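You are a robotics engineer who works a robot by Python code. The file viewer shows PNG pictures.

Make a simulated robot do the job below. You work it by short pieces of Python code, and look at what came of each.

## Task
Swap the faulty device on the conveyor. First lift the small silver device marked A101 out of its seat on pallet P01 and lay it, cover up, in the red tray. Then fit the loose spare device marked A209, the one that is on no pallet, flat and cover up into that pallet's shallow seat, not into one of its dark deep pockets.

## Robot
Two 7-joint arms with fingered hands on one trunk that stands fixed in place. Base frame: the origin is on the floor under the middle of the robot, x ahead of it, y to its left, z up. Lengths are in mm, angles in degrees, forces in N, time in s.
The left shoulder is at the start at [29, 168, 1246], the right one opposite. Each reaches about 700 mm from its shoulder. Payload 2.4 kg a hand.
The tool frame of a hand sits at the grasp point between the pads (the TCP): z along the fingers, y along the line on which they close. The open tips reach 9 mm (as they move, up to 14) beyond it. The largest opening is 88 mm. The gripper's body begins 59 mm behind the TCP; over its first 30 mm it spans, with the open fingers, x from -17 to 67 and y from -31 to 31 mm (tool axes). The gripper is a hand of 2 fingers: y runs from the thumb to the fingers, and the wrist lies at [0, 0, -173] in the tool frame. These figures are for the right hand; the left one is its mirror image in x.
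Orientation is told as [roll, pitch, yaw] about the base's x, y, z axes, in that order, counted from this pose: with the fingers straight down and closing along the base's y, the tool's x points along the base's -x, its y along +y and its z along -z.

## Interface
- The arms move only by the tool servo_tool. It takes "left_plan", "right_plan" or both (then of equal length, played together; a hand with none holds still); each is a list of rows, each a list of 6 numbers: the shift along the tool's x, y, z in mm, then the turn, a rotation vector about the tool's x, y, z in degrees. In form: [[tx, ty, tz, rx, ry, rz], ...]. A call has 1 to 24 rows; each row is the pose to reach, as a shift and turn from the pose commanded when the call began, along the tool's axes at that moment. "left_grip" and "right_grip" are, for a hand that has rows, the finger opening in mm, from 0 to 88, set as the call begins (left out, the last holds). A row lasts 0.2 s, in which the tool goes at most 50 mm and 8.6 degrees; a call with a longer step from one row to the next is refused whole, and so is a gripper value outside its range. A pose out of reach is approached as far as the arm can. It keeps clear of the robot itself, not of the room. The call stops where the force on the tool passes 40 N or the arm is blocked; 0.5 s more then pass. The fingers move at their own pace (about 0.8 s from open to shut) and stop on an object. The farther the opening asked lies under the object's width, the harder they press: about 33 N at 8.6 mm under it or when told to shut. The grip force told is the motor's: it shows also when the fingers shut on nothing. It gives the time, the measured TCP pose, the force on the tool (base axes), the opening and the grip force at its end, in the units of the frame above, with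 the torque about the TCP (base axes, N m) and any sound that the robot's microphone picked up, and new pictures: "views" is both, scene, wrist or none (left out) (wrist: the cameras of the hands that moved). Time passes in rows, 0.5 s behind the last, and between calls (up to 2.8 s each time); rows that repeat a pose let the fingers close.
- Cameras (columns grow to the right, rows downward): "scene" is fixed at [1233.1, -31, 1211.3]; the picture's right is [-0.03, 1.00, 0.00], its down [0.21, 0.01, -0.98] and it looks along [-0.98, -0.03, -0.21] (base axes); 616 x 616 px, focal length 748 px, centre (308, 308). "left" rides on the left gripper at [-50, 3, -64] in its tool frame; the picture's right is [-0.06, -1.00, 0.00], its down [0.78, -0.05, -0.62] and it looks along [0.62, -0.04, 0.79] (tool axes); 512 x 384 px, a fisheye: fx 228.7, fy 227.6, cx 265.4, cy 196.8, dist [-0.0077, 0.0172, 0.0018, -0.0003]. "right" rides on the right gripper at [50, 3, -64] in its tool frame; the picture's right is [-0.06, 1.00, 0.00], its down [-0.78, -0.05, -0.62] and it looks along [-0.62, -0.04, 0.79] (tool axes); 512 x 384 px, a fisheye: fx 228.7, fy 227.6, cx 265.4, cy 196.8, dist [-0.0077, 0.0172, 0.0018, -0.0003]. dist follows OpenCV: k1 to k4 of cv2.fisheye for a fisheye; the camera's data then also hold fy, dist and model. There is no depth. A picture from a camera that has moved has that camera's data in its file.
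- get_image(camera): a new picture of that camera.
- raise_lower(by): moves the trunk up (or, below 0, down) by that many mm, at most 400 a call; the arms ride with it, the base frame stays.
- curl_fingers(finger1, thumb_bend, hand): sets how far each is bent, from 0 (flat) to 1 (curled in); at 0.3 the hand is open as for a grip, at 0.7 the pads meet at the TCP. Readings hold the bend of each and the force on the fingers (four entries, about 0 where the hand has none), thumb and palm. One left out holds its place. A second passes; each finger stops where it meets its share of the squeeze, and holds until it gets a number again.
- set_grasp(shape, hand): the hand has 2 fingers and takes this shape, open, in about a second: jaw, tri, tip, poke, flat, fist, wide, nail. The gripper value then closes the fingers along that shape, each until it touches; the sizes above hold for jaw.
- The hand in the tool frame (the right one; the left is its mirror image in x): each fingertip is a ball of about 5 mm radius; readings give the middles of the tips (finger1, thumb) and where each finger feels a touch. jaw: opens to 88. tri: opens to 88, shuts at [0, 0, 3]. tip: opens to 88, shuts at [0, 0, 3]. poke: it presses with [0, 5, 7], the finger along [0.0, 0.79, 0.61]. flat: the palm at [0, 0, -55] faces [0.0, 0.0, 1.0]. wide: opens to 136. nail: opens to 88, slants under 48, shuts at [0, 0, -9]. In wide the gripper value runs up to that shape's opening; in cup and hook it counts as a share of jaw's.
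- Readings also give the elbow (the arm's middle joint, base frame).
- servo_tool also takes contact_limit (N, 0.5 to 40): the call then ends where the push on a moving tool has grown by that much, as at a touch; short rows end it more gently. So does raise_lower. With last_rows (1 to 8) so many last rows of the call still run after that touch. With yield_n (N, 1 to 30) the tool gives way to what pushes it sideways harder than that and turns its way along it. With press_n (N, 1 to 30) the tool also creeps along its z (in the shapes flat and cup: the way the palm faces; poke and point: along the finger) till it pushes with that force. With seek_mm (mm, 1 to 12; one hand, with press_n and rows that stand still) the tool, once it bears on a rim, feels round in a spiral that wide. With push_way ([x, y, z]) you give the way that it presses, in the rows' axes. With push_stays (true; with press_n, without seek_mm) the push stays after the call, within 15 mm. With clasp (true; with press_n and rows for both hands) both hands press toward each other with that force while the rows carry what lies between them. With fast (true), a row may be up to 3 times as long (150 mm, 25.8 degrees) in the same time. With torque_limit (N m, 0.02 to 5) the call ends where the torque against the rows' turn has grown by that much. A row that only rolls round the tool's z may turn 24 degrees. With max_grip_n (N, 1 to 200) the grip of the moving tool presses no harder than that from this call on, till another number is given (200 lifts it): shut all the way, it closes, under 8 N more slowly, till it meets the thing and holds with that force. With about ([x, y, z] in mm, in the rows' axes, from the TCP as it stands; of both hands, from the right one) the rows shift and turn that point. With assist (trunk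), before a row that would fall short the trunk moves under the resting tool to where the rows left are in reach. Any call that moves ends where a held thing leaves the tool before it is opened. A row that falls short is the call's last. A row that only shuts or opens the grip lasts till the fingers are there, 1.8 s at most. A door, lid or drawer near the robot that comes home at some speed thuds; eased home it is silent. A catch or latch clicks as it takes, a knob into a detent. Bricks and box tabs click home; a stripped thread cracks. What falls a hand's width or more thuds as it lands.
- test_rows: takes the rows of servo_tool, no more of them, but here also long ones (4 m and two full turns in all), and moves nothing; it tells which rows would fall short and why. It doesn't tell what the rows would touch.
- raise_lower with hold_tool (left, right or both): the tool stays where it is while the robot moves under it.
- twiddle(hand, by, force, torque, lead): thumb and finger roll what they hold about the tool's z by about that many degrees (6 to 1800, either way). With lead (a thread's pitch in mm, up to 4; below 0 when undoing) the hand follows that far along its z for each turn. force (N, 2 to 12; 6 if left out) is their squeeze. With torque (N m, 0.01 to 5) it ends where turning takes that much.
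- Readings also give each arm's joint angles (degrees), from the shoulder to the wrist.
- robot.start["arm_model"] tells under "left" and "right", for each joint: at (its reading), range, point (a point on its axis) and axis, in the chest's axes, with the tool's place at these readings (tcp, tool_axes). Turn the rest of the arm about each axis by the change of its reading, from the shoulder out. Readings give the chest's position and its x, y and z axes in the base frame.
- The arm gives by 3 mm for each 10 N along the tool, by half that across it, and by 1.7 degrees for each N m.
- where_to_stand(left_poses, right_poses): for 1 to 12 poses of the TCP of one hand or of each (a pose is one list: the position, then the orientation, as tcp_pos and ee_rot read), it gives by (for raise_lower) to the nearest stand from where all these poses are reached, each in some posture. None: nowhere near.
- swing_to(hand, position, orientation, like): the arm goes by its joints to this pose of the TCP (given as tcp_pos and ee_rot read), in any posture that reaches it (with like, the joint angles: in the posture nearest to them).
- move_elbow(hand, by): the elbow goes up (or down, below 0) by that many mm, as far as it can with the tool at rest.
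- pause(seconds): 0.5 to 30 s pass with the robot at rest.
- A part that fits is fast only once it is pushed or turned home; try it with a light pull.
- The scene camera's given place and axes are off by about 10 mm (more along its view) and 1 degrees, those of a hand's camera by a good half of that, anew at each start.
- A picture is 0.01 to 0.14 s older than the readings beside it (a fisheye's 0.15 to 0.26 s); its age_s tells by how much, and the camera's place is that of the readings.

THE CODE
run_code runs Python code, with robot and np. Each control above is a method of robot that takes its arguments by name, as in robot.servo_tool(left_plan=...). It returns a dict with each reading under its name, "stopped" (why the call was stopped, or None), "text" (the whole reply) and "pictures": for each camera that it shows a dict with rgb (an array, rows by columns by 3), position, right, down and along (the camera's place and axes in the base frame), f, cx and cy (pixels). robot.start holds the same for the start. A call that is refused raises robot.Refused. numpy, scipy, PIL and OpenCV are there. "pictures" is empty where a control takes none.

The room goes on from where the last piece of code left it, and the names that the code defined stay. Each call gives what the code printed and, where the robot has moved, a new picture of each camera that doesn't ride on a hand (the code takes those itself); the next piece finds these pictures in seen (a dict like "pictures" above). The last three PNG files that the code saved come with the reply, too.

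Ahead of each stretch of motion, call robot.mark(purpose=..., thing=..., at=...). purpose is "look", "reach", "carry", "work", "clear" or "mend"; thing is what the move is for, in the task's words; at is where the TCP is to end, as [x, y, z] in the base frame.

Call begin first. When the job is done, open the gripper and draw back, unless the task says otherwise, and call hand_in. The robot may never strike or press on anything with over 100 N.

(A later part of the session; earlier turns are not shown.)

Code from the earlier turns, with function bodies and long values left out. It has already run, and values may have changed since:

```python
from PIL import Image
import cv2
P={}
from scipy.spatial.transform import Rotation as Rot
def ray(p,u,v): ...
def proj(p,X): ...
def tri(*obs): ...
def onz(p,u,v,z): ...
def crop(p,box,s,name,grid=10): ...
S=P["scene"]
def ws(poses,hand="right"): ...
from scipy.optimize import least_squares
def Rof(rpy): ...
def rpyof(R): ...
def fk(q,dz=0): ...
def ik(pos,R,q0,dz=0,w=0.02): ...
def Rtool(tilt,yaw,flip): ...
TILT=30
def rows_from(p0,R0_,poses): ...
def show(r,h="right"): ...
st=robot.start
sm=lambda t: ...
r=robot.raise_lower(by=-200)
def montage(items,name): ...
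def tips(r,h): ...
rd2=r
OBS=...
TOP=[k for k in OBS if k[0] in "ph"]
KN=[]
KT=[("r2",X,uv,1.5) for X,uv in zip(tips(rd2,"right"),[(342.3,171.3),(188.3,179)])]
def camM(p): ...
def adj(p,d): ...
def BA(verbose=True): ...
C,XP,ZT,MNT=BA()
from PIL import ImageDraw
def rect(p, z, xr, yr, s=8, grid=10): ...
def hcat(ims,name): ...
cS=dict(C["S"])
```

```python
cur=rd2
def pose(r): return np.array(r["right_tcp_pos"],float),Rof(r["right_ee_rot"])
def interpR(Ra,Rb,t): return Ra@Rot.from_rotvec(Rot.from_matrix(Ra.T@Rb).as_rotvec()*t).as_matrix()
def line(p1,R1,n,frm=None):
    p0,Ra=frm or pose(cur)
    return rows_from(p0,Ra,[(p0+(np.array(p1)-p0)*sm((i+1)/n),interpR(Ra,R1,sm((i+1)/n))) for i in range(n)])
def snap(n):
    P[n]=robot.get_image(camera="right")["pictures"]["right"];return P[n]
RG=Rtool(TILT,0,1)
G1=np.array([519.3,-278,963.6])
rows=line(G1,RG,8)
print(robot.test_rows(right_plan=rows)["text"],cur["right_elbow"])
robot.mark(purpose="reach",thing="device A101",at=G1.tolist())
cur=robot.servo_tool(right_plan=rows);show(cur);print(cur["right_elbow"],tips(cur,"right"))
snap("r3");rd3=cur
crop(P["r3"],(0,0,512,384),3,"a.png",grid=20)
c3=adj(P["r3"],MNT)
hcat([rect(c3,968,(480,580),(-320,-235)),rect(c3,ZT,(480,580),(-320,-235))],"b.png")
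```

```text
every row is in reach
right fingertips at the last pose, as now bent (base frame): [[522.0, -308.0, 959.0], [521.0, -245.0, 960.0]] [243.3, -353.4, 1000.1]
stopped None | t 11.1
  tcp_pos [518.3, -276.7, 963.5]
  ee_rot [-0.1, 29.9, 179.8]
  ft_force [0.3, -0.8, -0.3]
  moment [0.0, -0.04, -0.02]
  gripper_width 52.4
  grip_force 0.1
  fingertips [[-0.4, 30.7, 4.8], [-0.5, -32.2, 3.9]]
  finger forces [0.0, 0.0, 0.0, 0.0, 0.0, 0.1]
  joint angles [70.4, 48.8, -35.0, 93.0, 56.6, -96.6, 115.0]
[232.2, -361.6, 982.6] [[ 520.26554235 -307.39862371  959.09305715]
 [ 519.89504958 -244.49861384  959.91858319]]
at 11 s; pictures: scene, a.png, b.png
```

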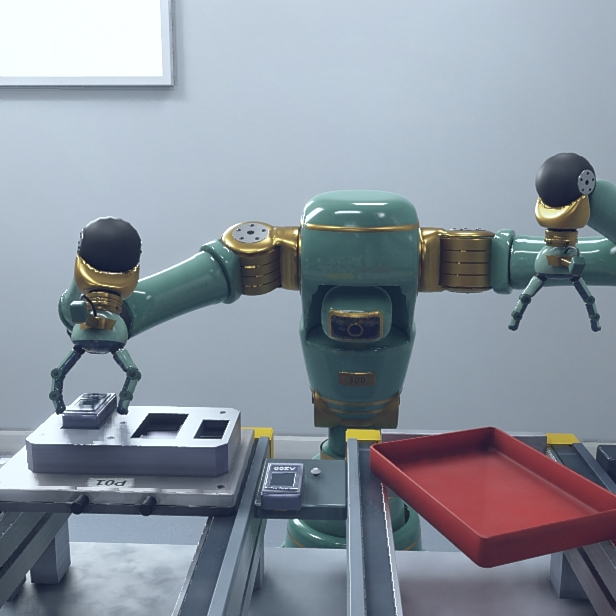

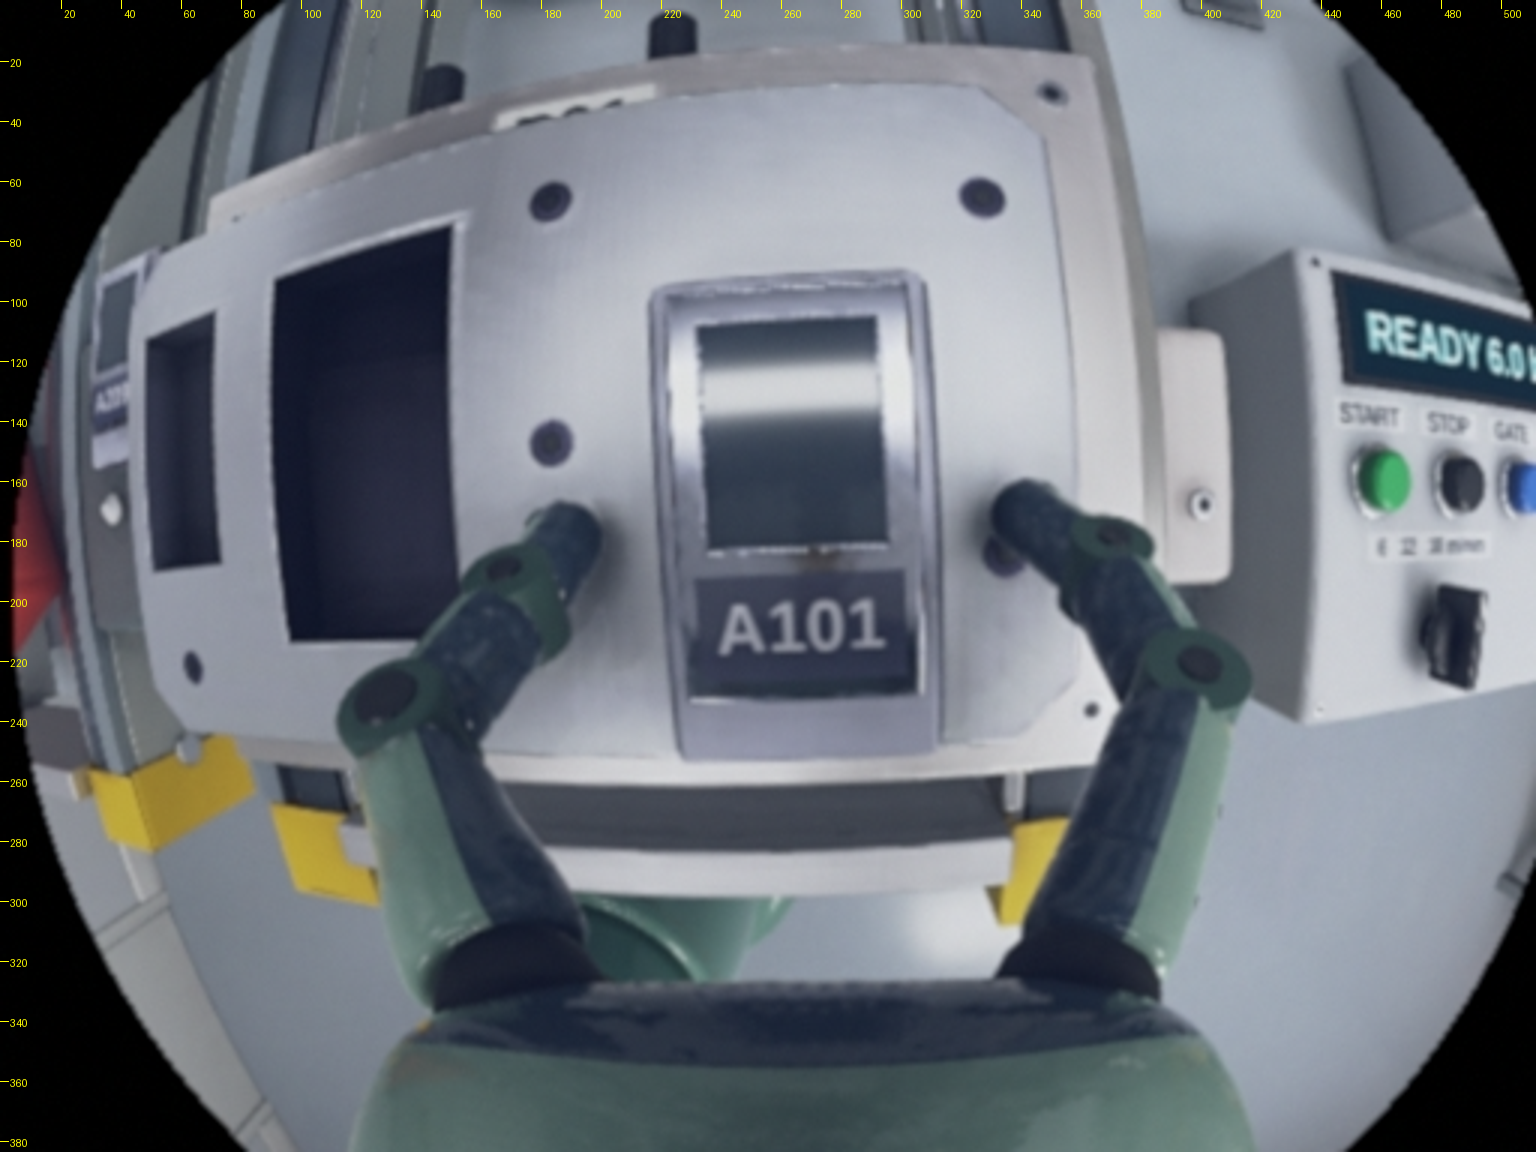

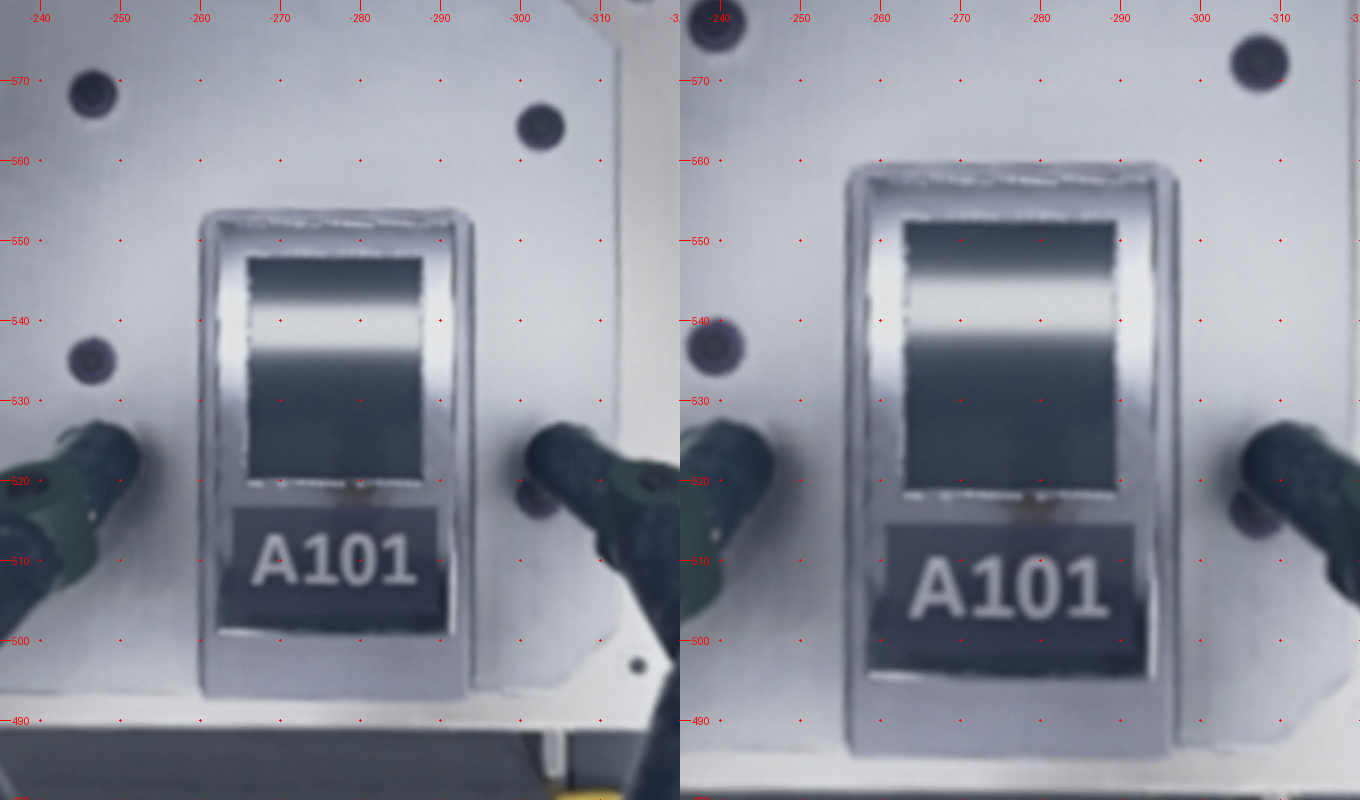

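```python
robot.mark(purpose="reach",thing="device A101",at=G1.tolist())
cur=robot.servo_tool(right_plan=[[0,0,0,0,0,0]],right_grip=20,max_grip_n=15);show(cur);print(tips(cur,"right"))
snap("r4");rd4=cur
crop(P["r4"],(130,40,400,290),4,"a.png",grid=20)
crop(robot.get_image(camera="scene")["pictures"]["scene"],(20,340,180,460),7,"b.png")
```

```text
stopped None | t 12.1
  tcp_pos [518.4, -276.7, 963.3]
  ee_rot [-0.1, 29.9, 179.8]
  ft_force [-0.2, 0.8, 0.5]
  moment [0.0, 0.0, 0.01]
  gripper_width 30.6
  grip_force 14.9
  fingertips [[-0.4, 19.7, 3.6], [0.2, -21.2, 3.0]]
  finger forces [13.9, 0.1, 0.1, 0.1, 14.0, 0.1]
  joint angles [70.4, 48.8, -34.9, 93.0, 56.6, -96.6, 115.0]
[[ 519.7961812  -296.39868041  959.94997488]
 [ 520.12440569 -255.50068645  960.83108728]]
at 12 s; pictures: scene, a.png, b.png
```

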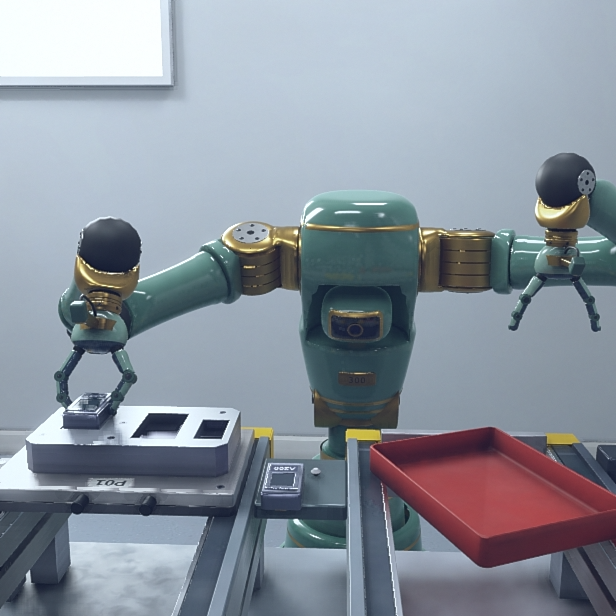

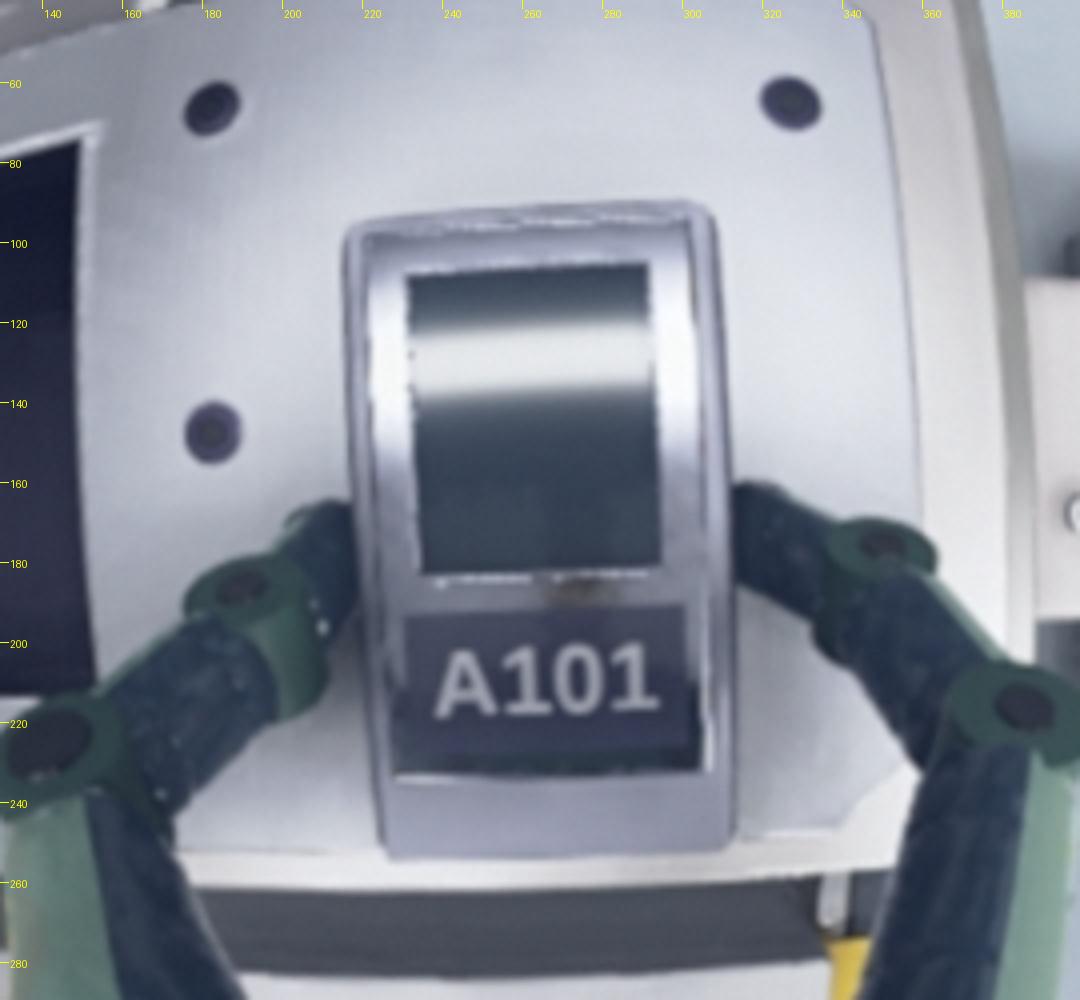

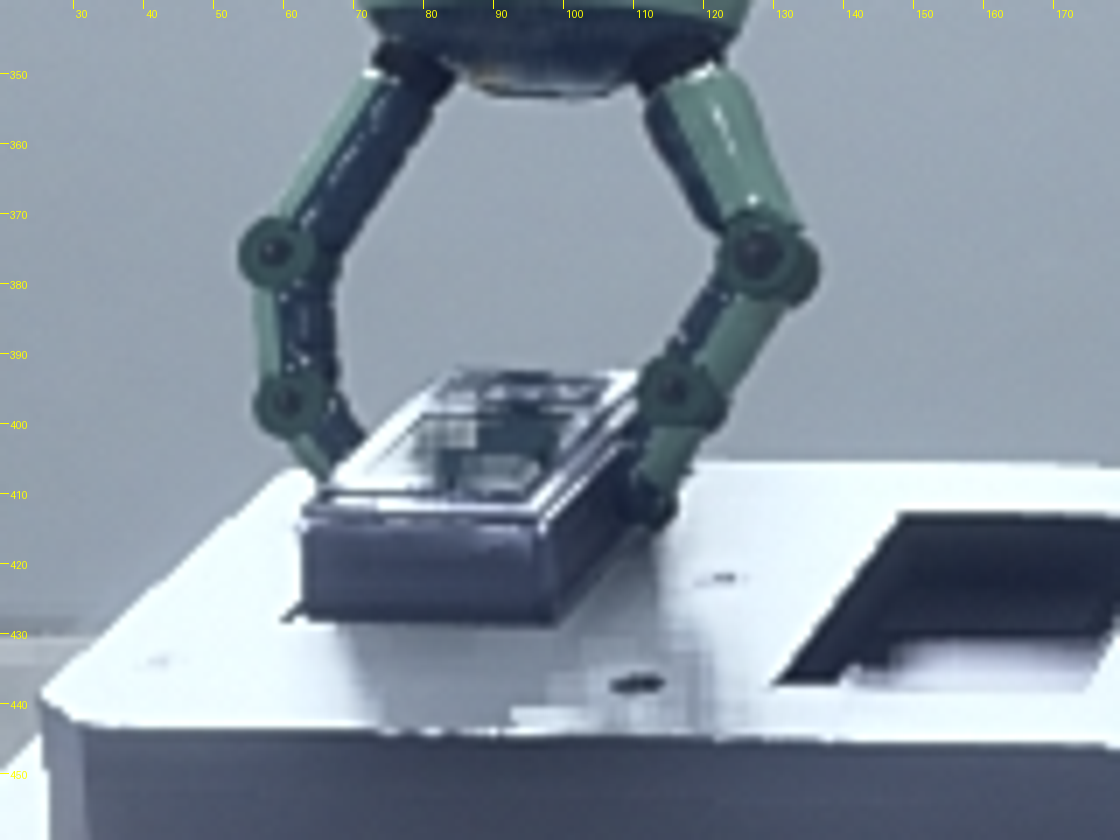

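```python
crop(P["r1"],(50,80,145,205),8,"a.png")
crop(P["s2"],(355,415,616,580),6,"b.png")
for n,o in dict(near_l=((cS,493,427),(C["r1"],84,196),(C["r0"],452.5,172)),near_r=((cS,370.5,446),(C["r1"],125.5,163),(C["r0"],404,193)),far_r=((cS,484,538),(C["r1"],99,88.5))).items(): print(n,tri(*o))
hcat([rect(c,923,(430,730),(-20,260),s=2,grid=20) for c in (C["r1"],cS,C["r0"])],"c.png")
```

```text
near_l (array([461.46673857, 137.66748302, 925.62647147]), [0.2, 0.8, 0.8])
near_r (array([516.90345473,  10.70174219, 924.39751092]), [6.0, 7.3, 11.7])
far_r (array([696.58858506,  84.53460998, 922.72128456]), [0.2, 0.2])
at 12 s; pictures: a.png, b.png, c.png
```

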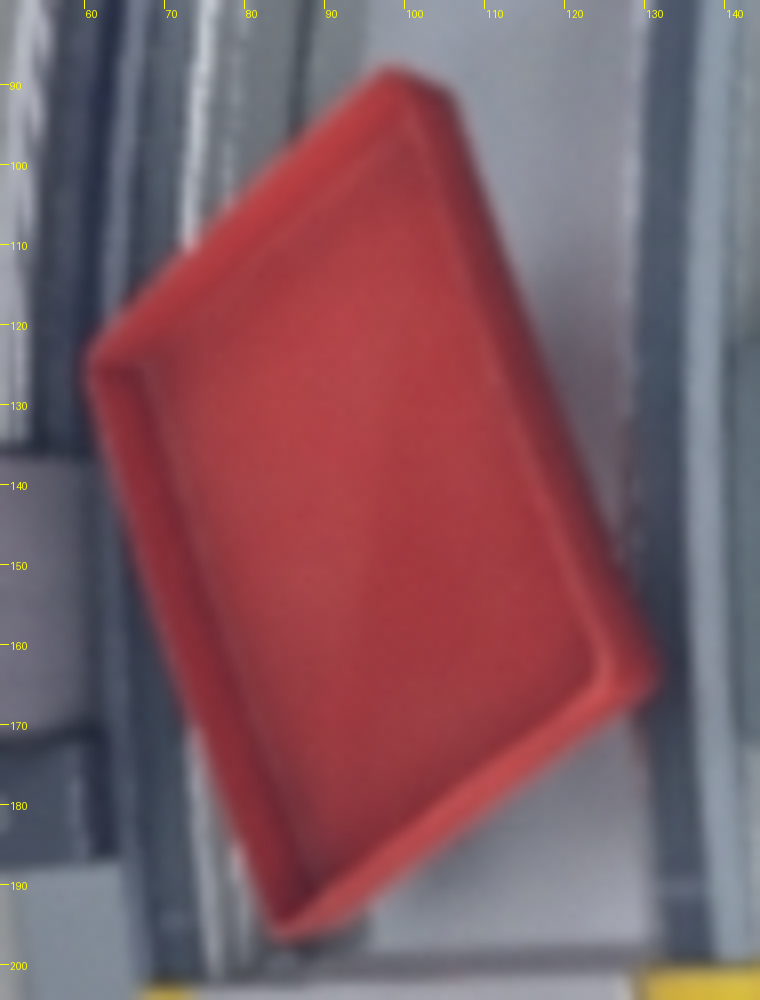

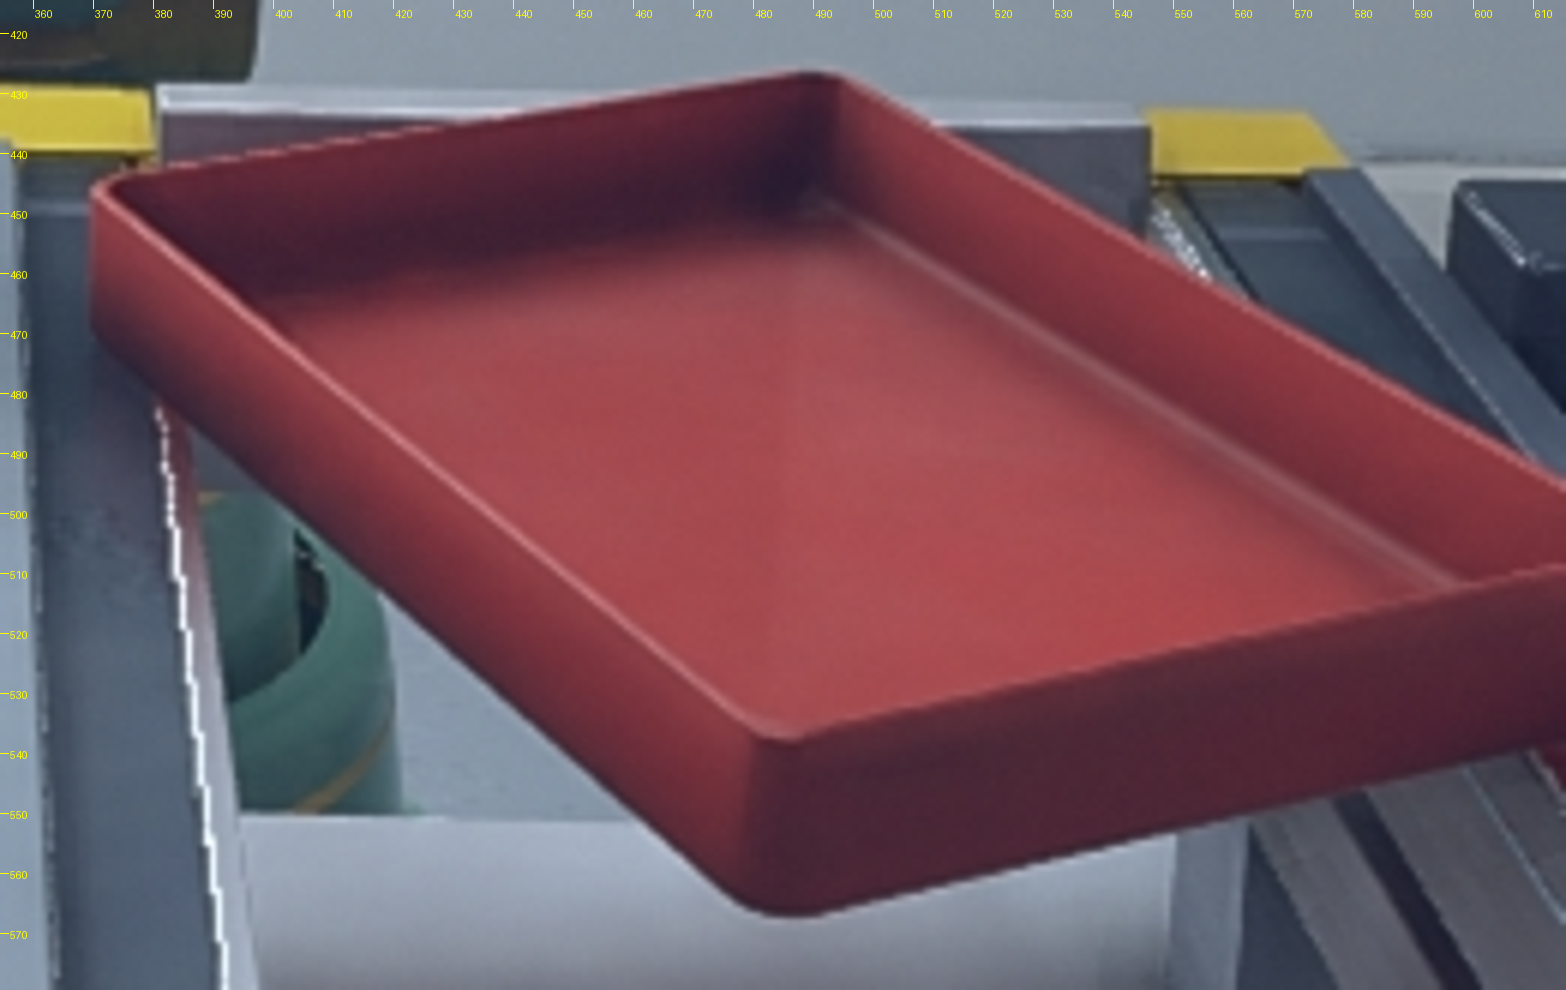

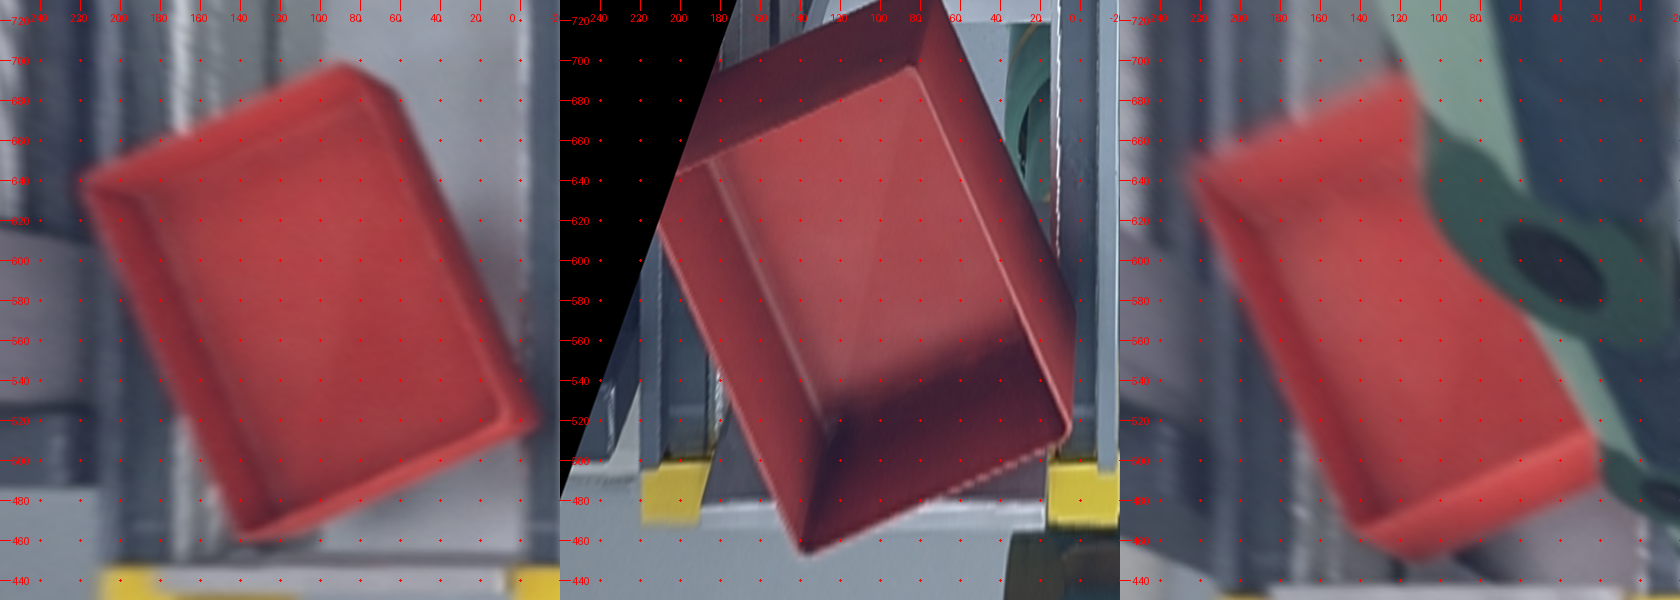

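```python
def bez(ctrl,R1,n,frm=None,rot=(0.1,0.9)):
    p0,Ra=frm or pose(cur)
    Pn=np.array([p0]+[np.array(c,float) for c in ctrl]);m=len(Pn)-1
    from scipy.special import comb
    B=lambda t:sum(comb(m,k)*t**k*(1-t)**(m-k)*Pn[k] for k in range(m+1))
    ts=np.linspace(0,1,400);pts=np.array([B(t) for t in ts]);L=np.r_[0,np.cumsum(np.linalg.norm(np.diff(pts,axis=0),axis=1))]
    out=[]
    for i in range(n):
        u=sm((i+1)/n);t=np.interp(u*L[-1],L,ts)
        out.append((B(t),interpR(Ra,R1,sm(np.clip((u-rot[0])/(rot[1]-rot[0]),0,1)))))
    return rows_from(p0,Ra,out),out
RT=Rtool(TILT,23.5,1)
p0=pose(cur)[0]
for T in ([570,106],[562,100],[555,95]):
    rows,ps=bez([p0+[0,0,70],[*T,1035],[*T,930]],RT,19)
    rows2=rows+rows_from(*pose(cur),[([*T,912],RT)])
    print(T,robot.test_rows(right_plan=rows2)["text"])
print(np.round([p for p,_ in ps]))
```

```text
[570, 106] every row is in reach
right fingertips at the last pose, as now bent (base frame): [[580.0, 88.0, 909.0], [564.0, 126.0, 909.0]]
[562, 100] every row is in reach
right fingertips at the last pose, as now bent (base frame): [[572.0, 82.0, 909.0], [556.0, 119.0, 909.0]]
[555, 95] every row is in reach
right fingertips at the last pose, as now bent (base frame): [[565.0, 77.0, 909.0], [549.0, 114.0, 909.0]]
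[[ 518. -276.  967.]
 [ 519. -273.  975.]
 [ 520. -262.  986.]
 [ 522. -244.  995.]
 [ 524. -221. 1002.]
 [ 527. -194. 1007.]
 [ 529. -164. 1011.]
 [ 533. -133. 1013.]
 [ 536. -100. 1013.]
 [ 539.  -67. 1011.]
 [ 542.  -34. 1007.]
 [ 545.   -3. 1001.]
 [ 548.   26.  993.]
 [ 551.   52.  983.]
 [ 553.   72.  970.]
 [ 554.   86.  956.]
 [ 555.   93.  943.]
 [ 555.   95.  933.]
 [ 555.   95.  930.]]
at 12 s; pictures: scene
```

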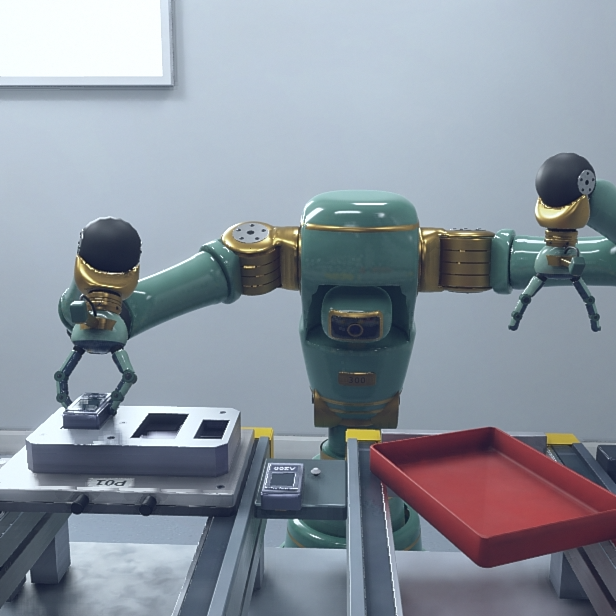

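```python
T=[567,104]
rows,ps=bez([p0+[0,0,45],p0+[0,0,70],[*T,1045],[*T,930]],RT,20)
print(np.round([p for p,_ in ps[:5]],1))
t=robot.test_rows(right_plan=rows)["text"];print(t)
assert t.startswith("every")
robot.mark(purpose="carry",thing="device A101",at=[*T,916])
cur=robot.servo_tool(right_plan=rows);show(cur);print(cur["right_elbow"],tips(cur,"right"))
snap("r5");rd5=cur
crop(P["r5"],(0,0,512,384),3,"a.png",grid=20)
P["s5"]=robot.get_image(camera="scene")["pictures"]["scene"]
crop(P["s5"],(20,380,180,460),8,"b.png")
crop(P["s5"],(380,390,580,540),6,"c.png")
```

```text
[[ 518.4 -276.7  966.5]
 [ 518.5 -276.1  975.8]
 [ 519.1 -271.   989.3]
 [ 521.  -256.3 1001.3]
 [ 523.8 -234.6 1009.4]]
every row is in reach
right fingertips at the last pose, as now bent (base frame): [[577.0, 86.0, 927.0], [561.0, 124.0, 927.0]]
stopped None | t 17.2
  tcp_pos [568.6, 104.7, 929.7]
  ee_rot [0.1, 30.1, -156.5]
  ft_force [0.0, -0.2, 0.4]
  moment [0.05, 0.02, 0.0]
  gripper_width 30.6
  grip_force 14.8
  fingertips [[-0.6, 20.3, 3.3], [0.8, -20.1, 3.7]]
  finger forces [14.6, 0.0, 0.0, 0.0, 14.7, 0.0]
  joint angles [86.2, -9.0, -55.4, 51.0, 43.4, -82.2, 116.0]
[313.8, -105.5, 1015.2] [[577.72227677  86.52427765 926.57475068]
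 [562.94026659 124.14986893 926.86980275]]
at 17 s; pictures: scene, a.png, b.png, c.png
```

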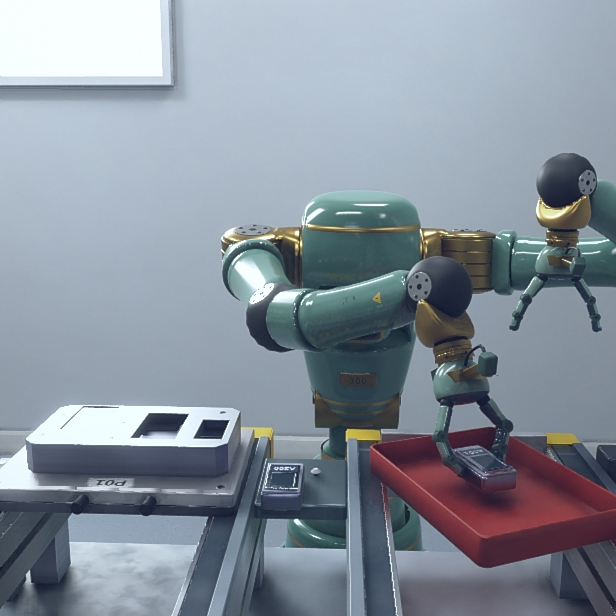

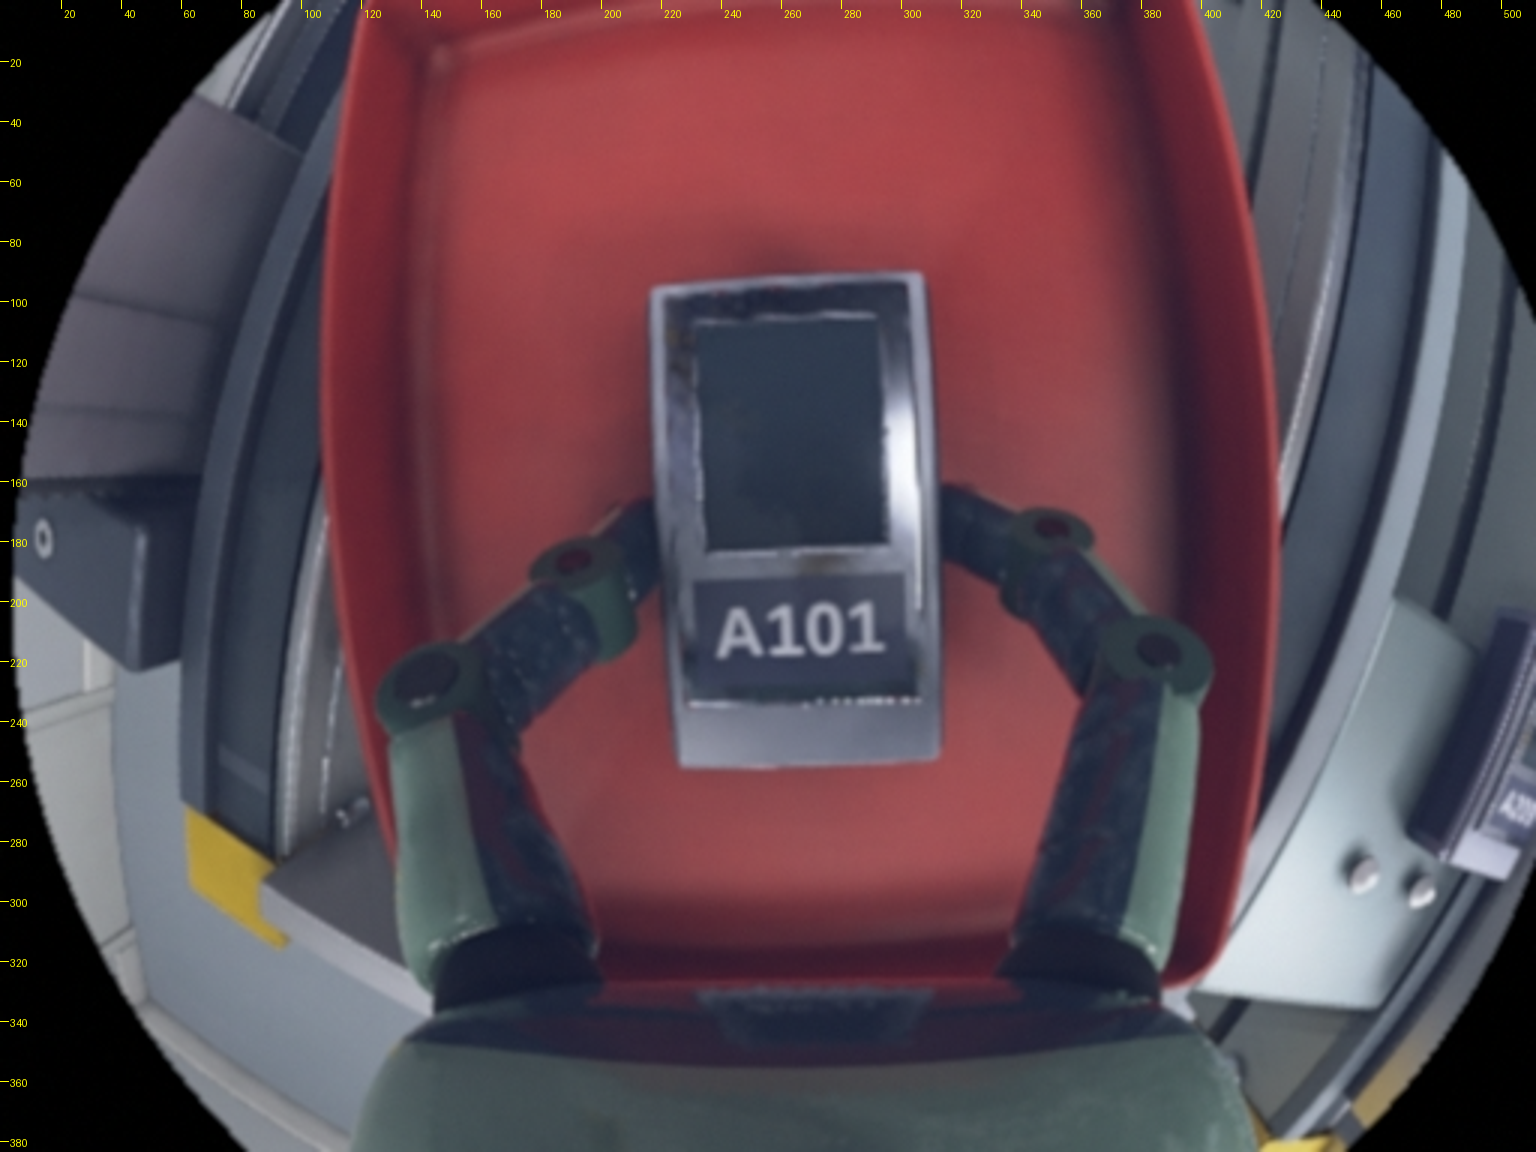

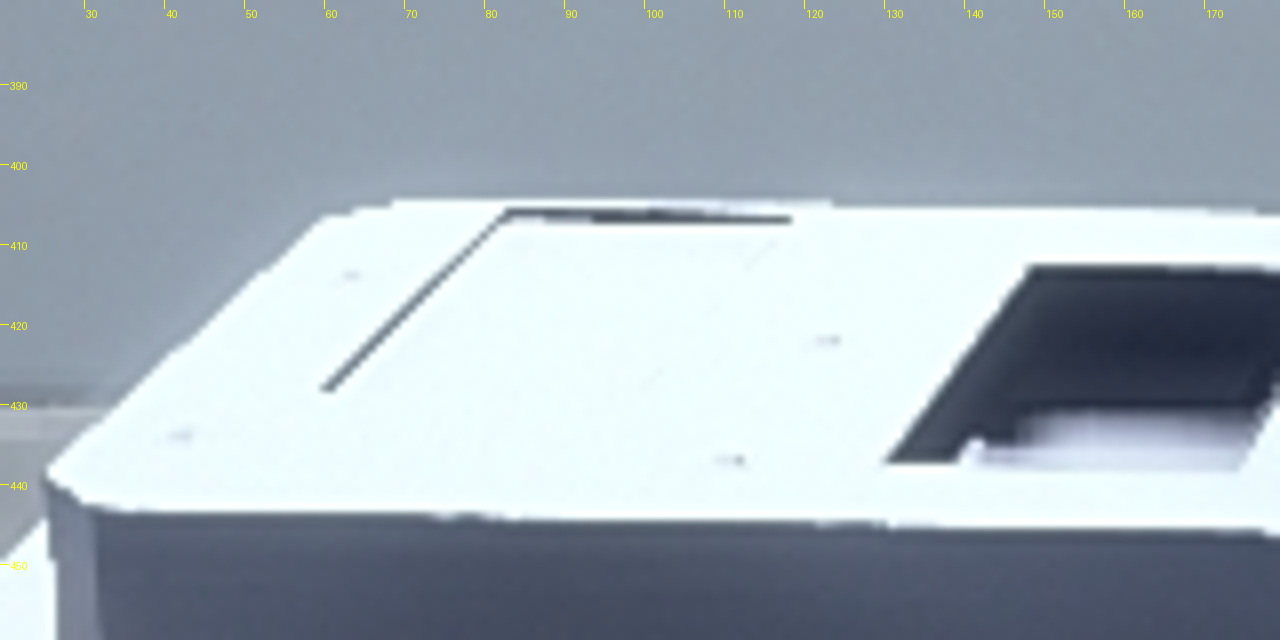

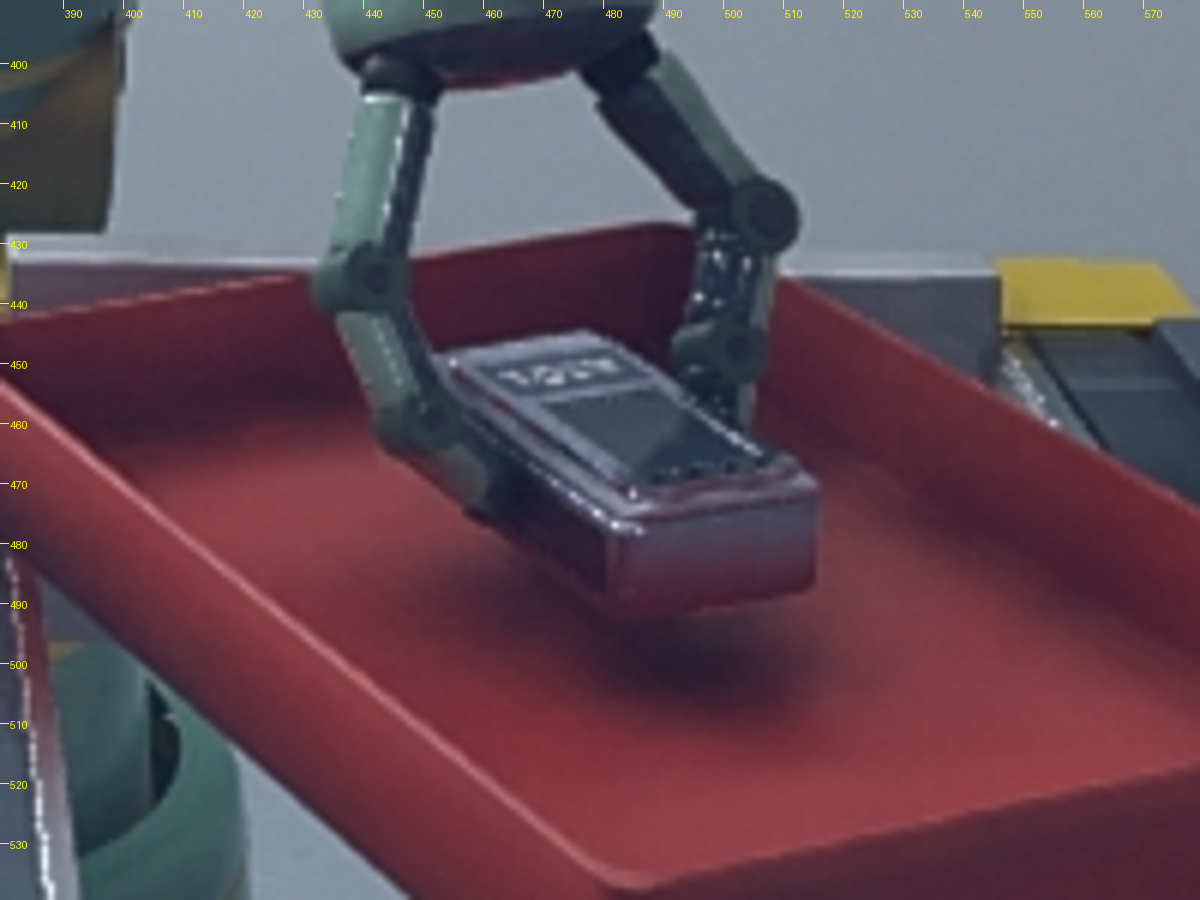

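```python
def down_rows(ds,frm=None):
    p,R=frm or pose(cur)
    return rows_from(p,R,[(p-[0,0,d],R) for d in ds])
robot.mark(purpose="carry",thing="device A101",at=[568,104,915])
cur=robot.servo_tool(right_plan=down_rows([3,7,10,12,13.5,15,16.5,18,19.5]),contact_limit=3);show(cur)
snap("r6");rd6=cur
crop(P["r6"],(130,40,400,290),4,"a.png",grid=20)
crop(robot.get_image(camera="scene")["pictures"]["scene"],(380,390,580,540),6,"c.png")
```

```text
stopped stopped in row 8 (right hand): the force on the tool changed by as much as was asked; the commanded pose now lies on the row's line, as far along as the tool got | t 19.2
  tcp_pos [568.3, 103.9, 915.6]
  ee_rot [0.1, 30.1, -156.6]
  ft_force [0.8, -0.1, 0.7]
  moment [0.02, 0.03, -0.02]
  gripper_width 30.7
  grip_force 15.1
  fingertips [[-0.6, 20.3, 3.3], [0.8, -20.1, 3.7]]
  finger forces [15.4, 0.0, 0.0, 0.0, 15.0, 0.1]
  joint angles [84.5, -8.8, -55.9, 51.1, 42.5, -80.8, 116.0]
at 19 s; pictures: scene, a.png, c.png
```

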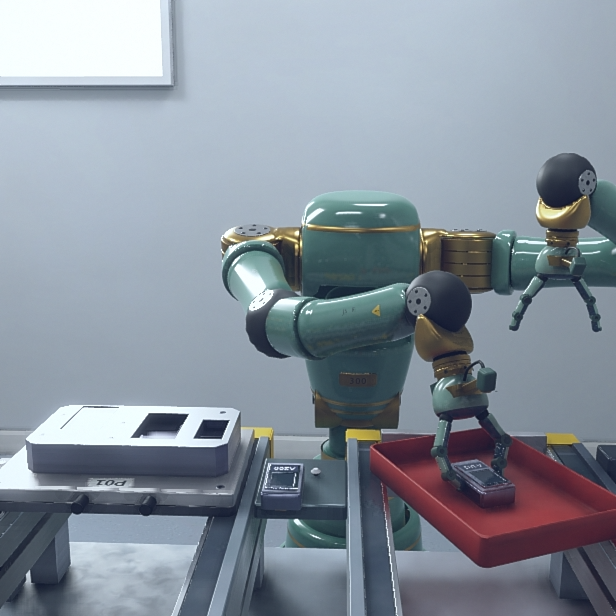

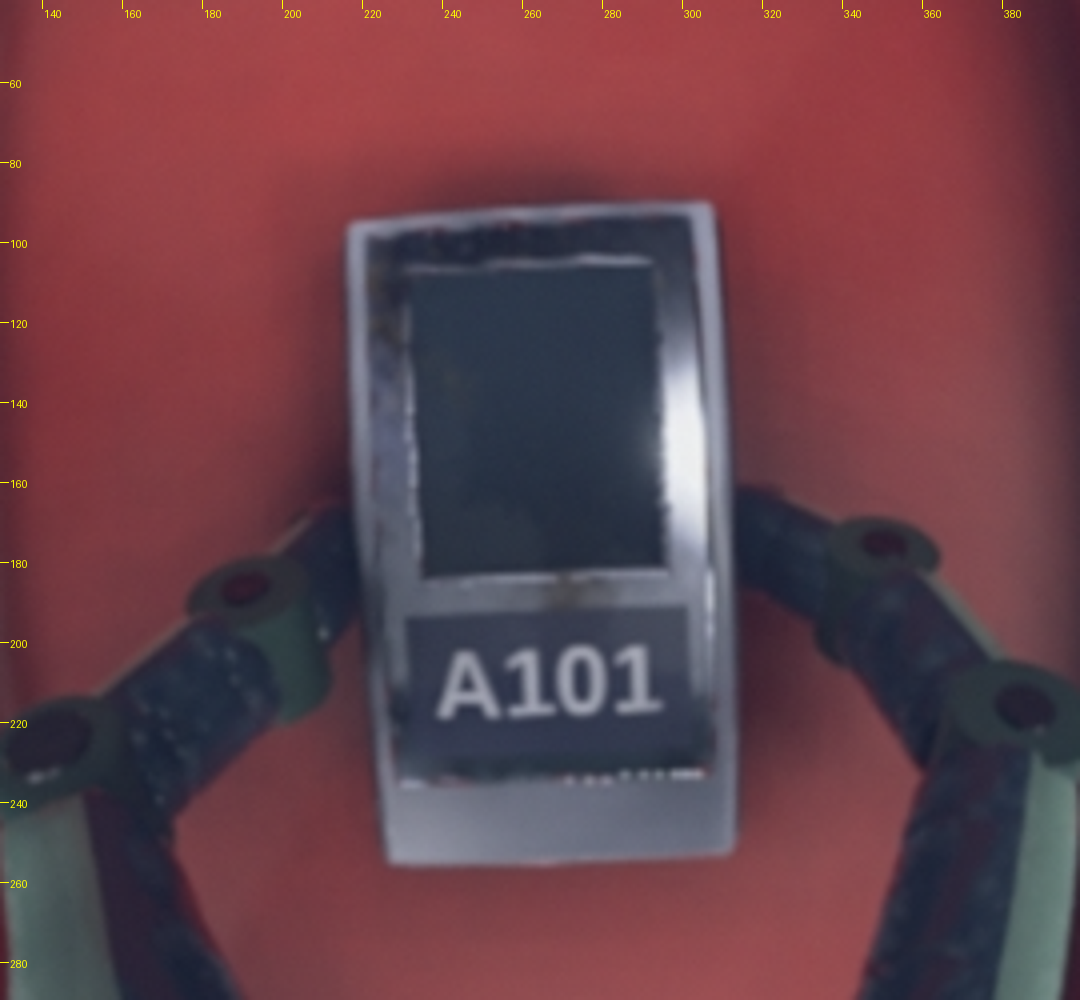

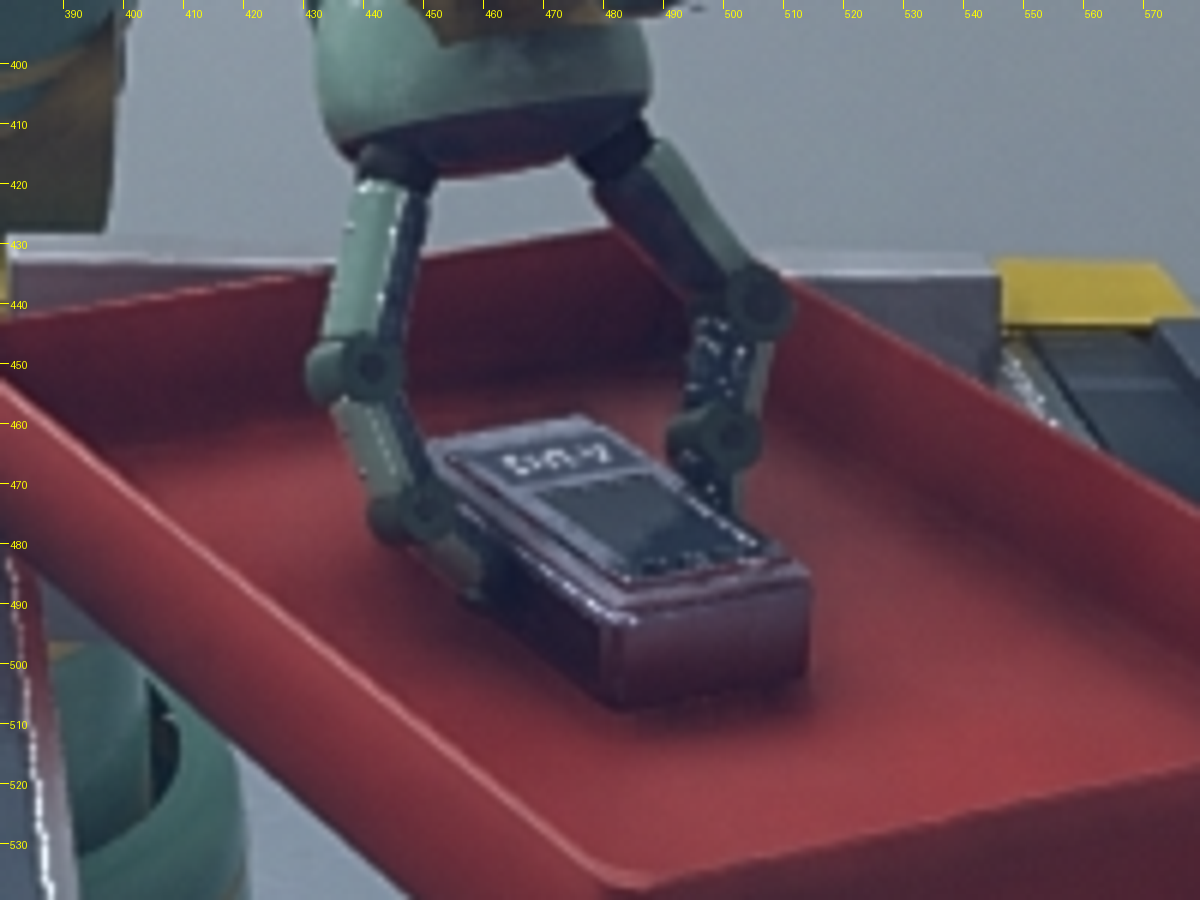

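```python
print("block edge",[onz(C["r2"],*uv,ZT).round(1) for uv in [(102.5,88),(100.3,130),(102.3,180)]],[onz(cS,*uv,ZT).round(1) for uv in [(240,411),(227.3,442.5)]])
print("base edge",[onz(C["r1"],*uv,920.4).round(1) for uv in [(181.5,104),(181,115)]],onz(cS,233,494,920.4).round(1),onz(cS,254,429,920.4).round(1))
# spare: screen corners
for n,o in dict(fl=((cS,292.8,486),(C["r2"],81.3,84)),fr=((cS,269.5,484.8),(C["r2"],93.5,79)),nl=((cS,294.3,472.8),(C["r2"],79.5,105.5)),nr=((cS,271.7,472.6),(C["r2"],91.8,102))).items():print(n,tri(*o))
print("bottom far corners",[ (lambda o,d:(o+d*(616.5-o[0])/d[0]).round(1))(*ray(cS,*uv)) for uv in [(261,508.7),(300,509.3)]])
c3=adj(P["r3"],MNT)
for n,o in dict(fl=((c3,231.3,108.3),(C["r2"],252,95)),fr=((c3,291.7,105),(C["r2"],285,93.5))).items():print("A101",n,tri(*o), onz(c3,*o[0][1:],968.3).round(1), onz(C["r2"],*o[1][1:],968.3).round(1))
RGs=Rtool(TILT,0,1)
PS=np.array([572,-79,950.])
p0=pose(cur)[0]
rows,ps=bez([p0+[0,0,45],p0+[-5,0,70],PS+[-10,0,60],PS],RGs,14,rot=(0.2,0.9))
print(np.round([p for p,_ in ps],0))
print(robot.test_rows(right_plan=rows+rows_from(*pose(cur),[([583,-79,917],RGs)]))["text"])
```

```text
block edge [array([ 580.8, -129.5,  950.5]), array([ 541. , -129.1,  950.5]), array([ 496.1, -129.3,  950.5])] [array([ 495.6, -129.3,  950.5]), array([ 582.7, -129.5,  950.5])]
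base edge [array([ 622.4, -120.2,  920.4]), array([ 601.1, -119.3,  920.4])] [ 625.9 -118.6  920.4] [ 467.  -118.3  920.4]
fl (array([609.55640785, -67.41088284, 921.6404825 ]), [0.2, 0.2])
fr (array([609.77580824, -88.22420661, 922.28769333]), [0.0, 0.0])
nl (array([582.90653306, -67.82349266, 922.26589867]), [0.0, 0.0])
nr (array([582.42575208, -88.58279988, 921.95016496]), [0.2, 0.2])
bottom far corners [array([616.5, -95.3, 902.5]), array([616.5, -60.7, 902.8])]
A101 fl (array([ 547.01370364, -266.3107034 ,  967.13050193]), [1.2, 1.2]) [ 547.8 -265.9  968.3] [ 545.6 -267.   968.3]
A101 fr (array([ 555.25925102, -290.65587266,  938.57448286]), [0.1, 0.1]) [ 547.7 -287.8  968.3] [ 545.7 -288.3  968.3]
[[568. 104. 919.]
 [568. 104. 929.]
 [568. 101. 943.]
 [567.  90. 959.]
 [566.  71. 971.]
 [565.  48. 978.]
 [565.  24. 983.]
 [565.  -2. 985.]
 [566. -26. 984.]
 [567. -48. 980.]
 [568. -65. 972.]
 [570. -76. 962.]
 [571. -79. 953.]
 [572. -79. 950.]]
every row is in reach
right fingertips at the last pose, as now bent (base frame): [[585.0, -100.0, 914.0], [585.0, -59.0, 914.0]]
at 19 s; pictures: scene
```

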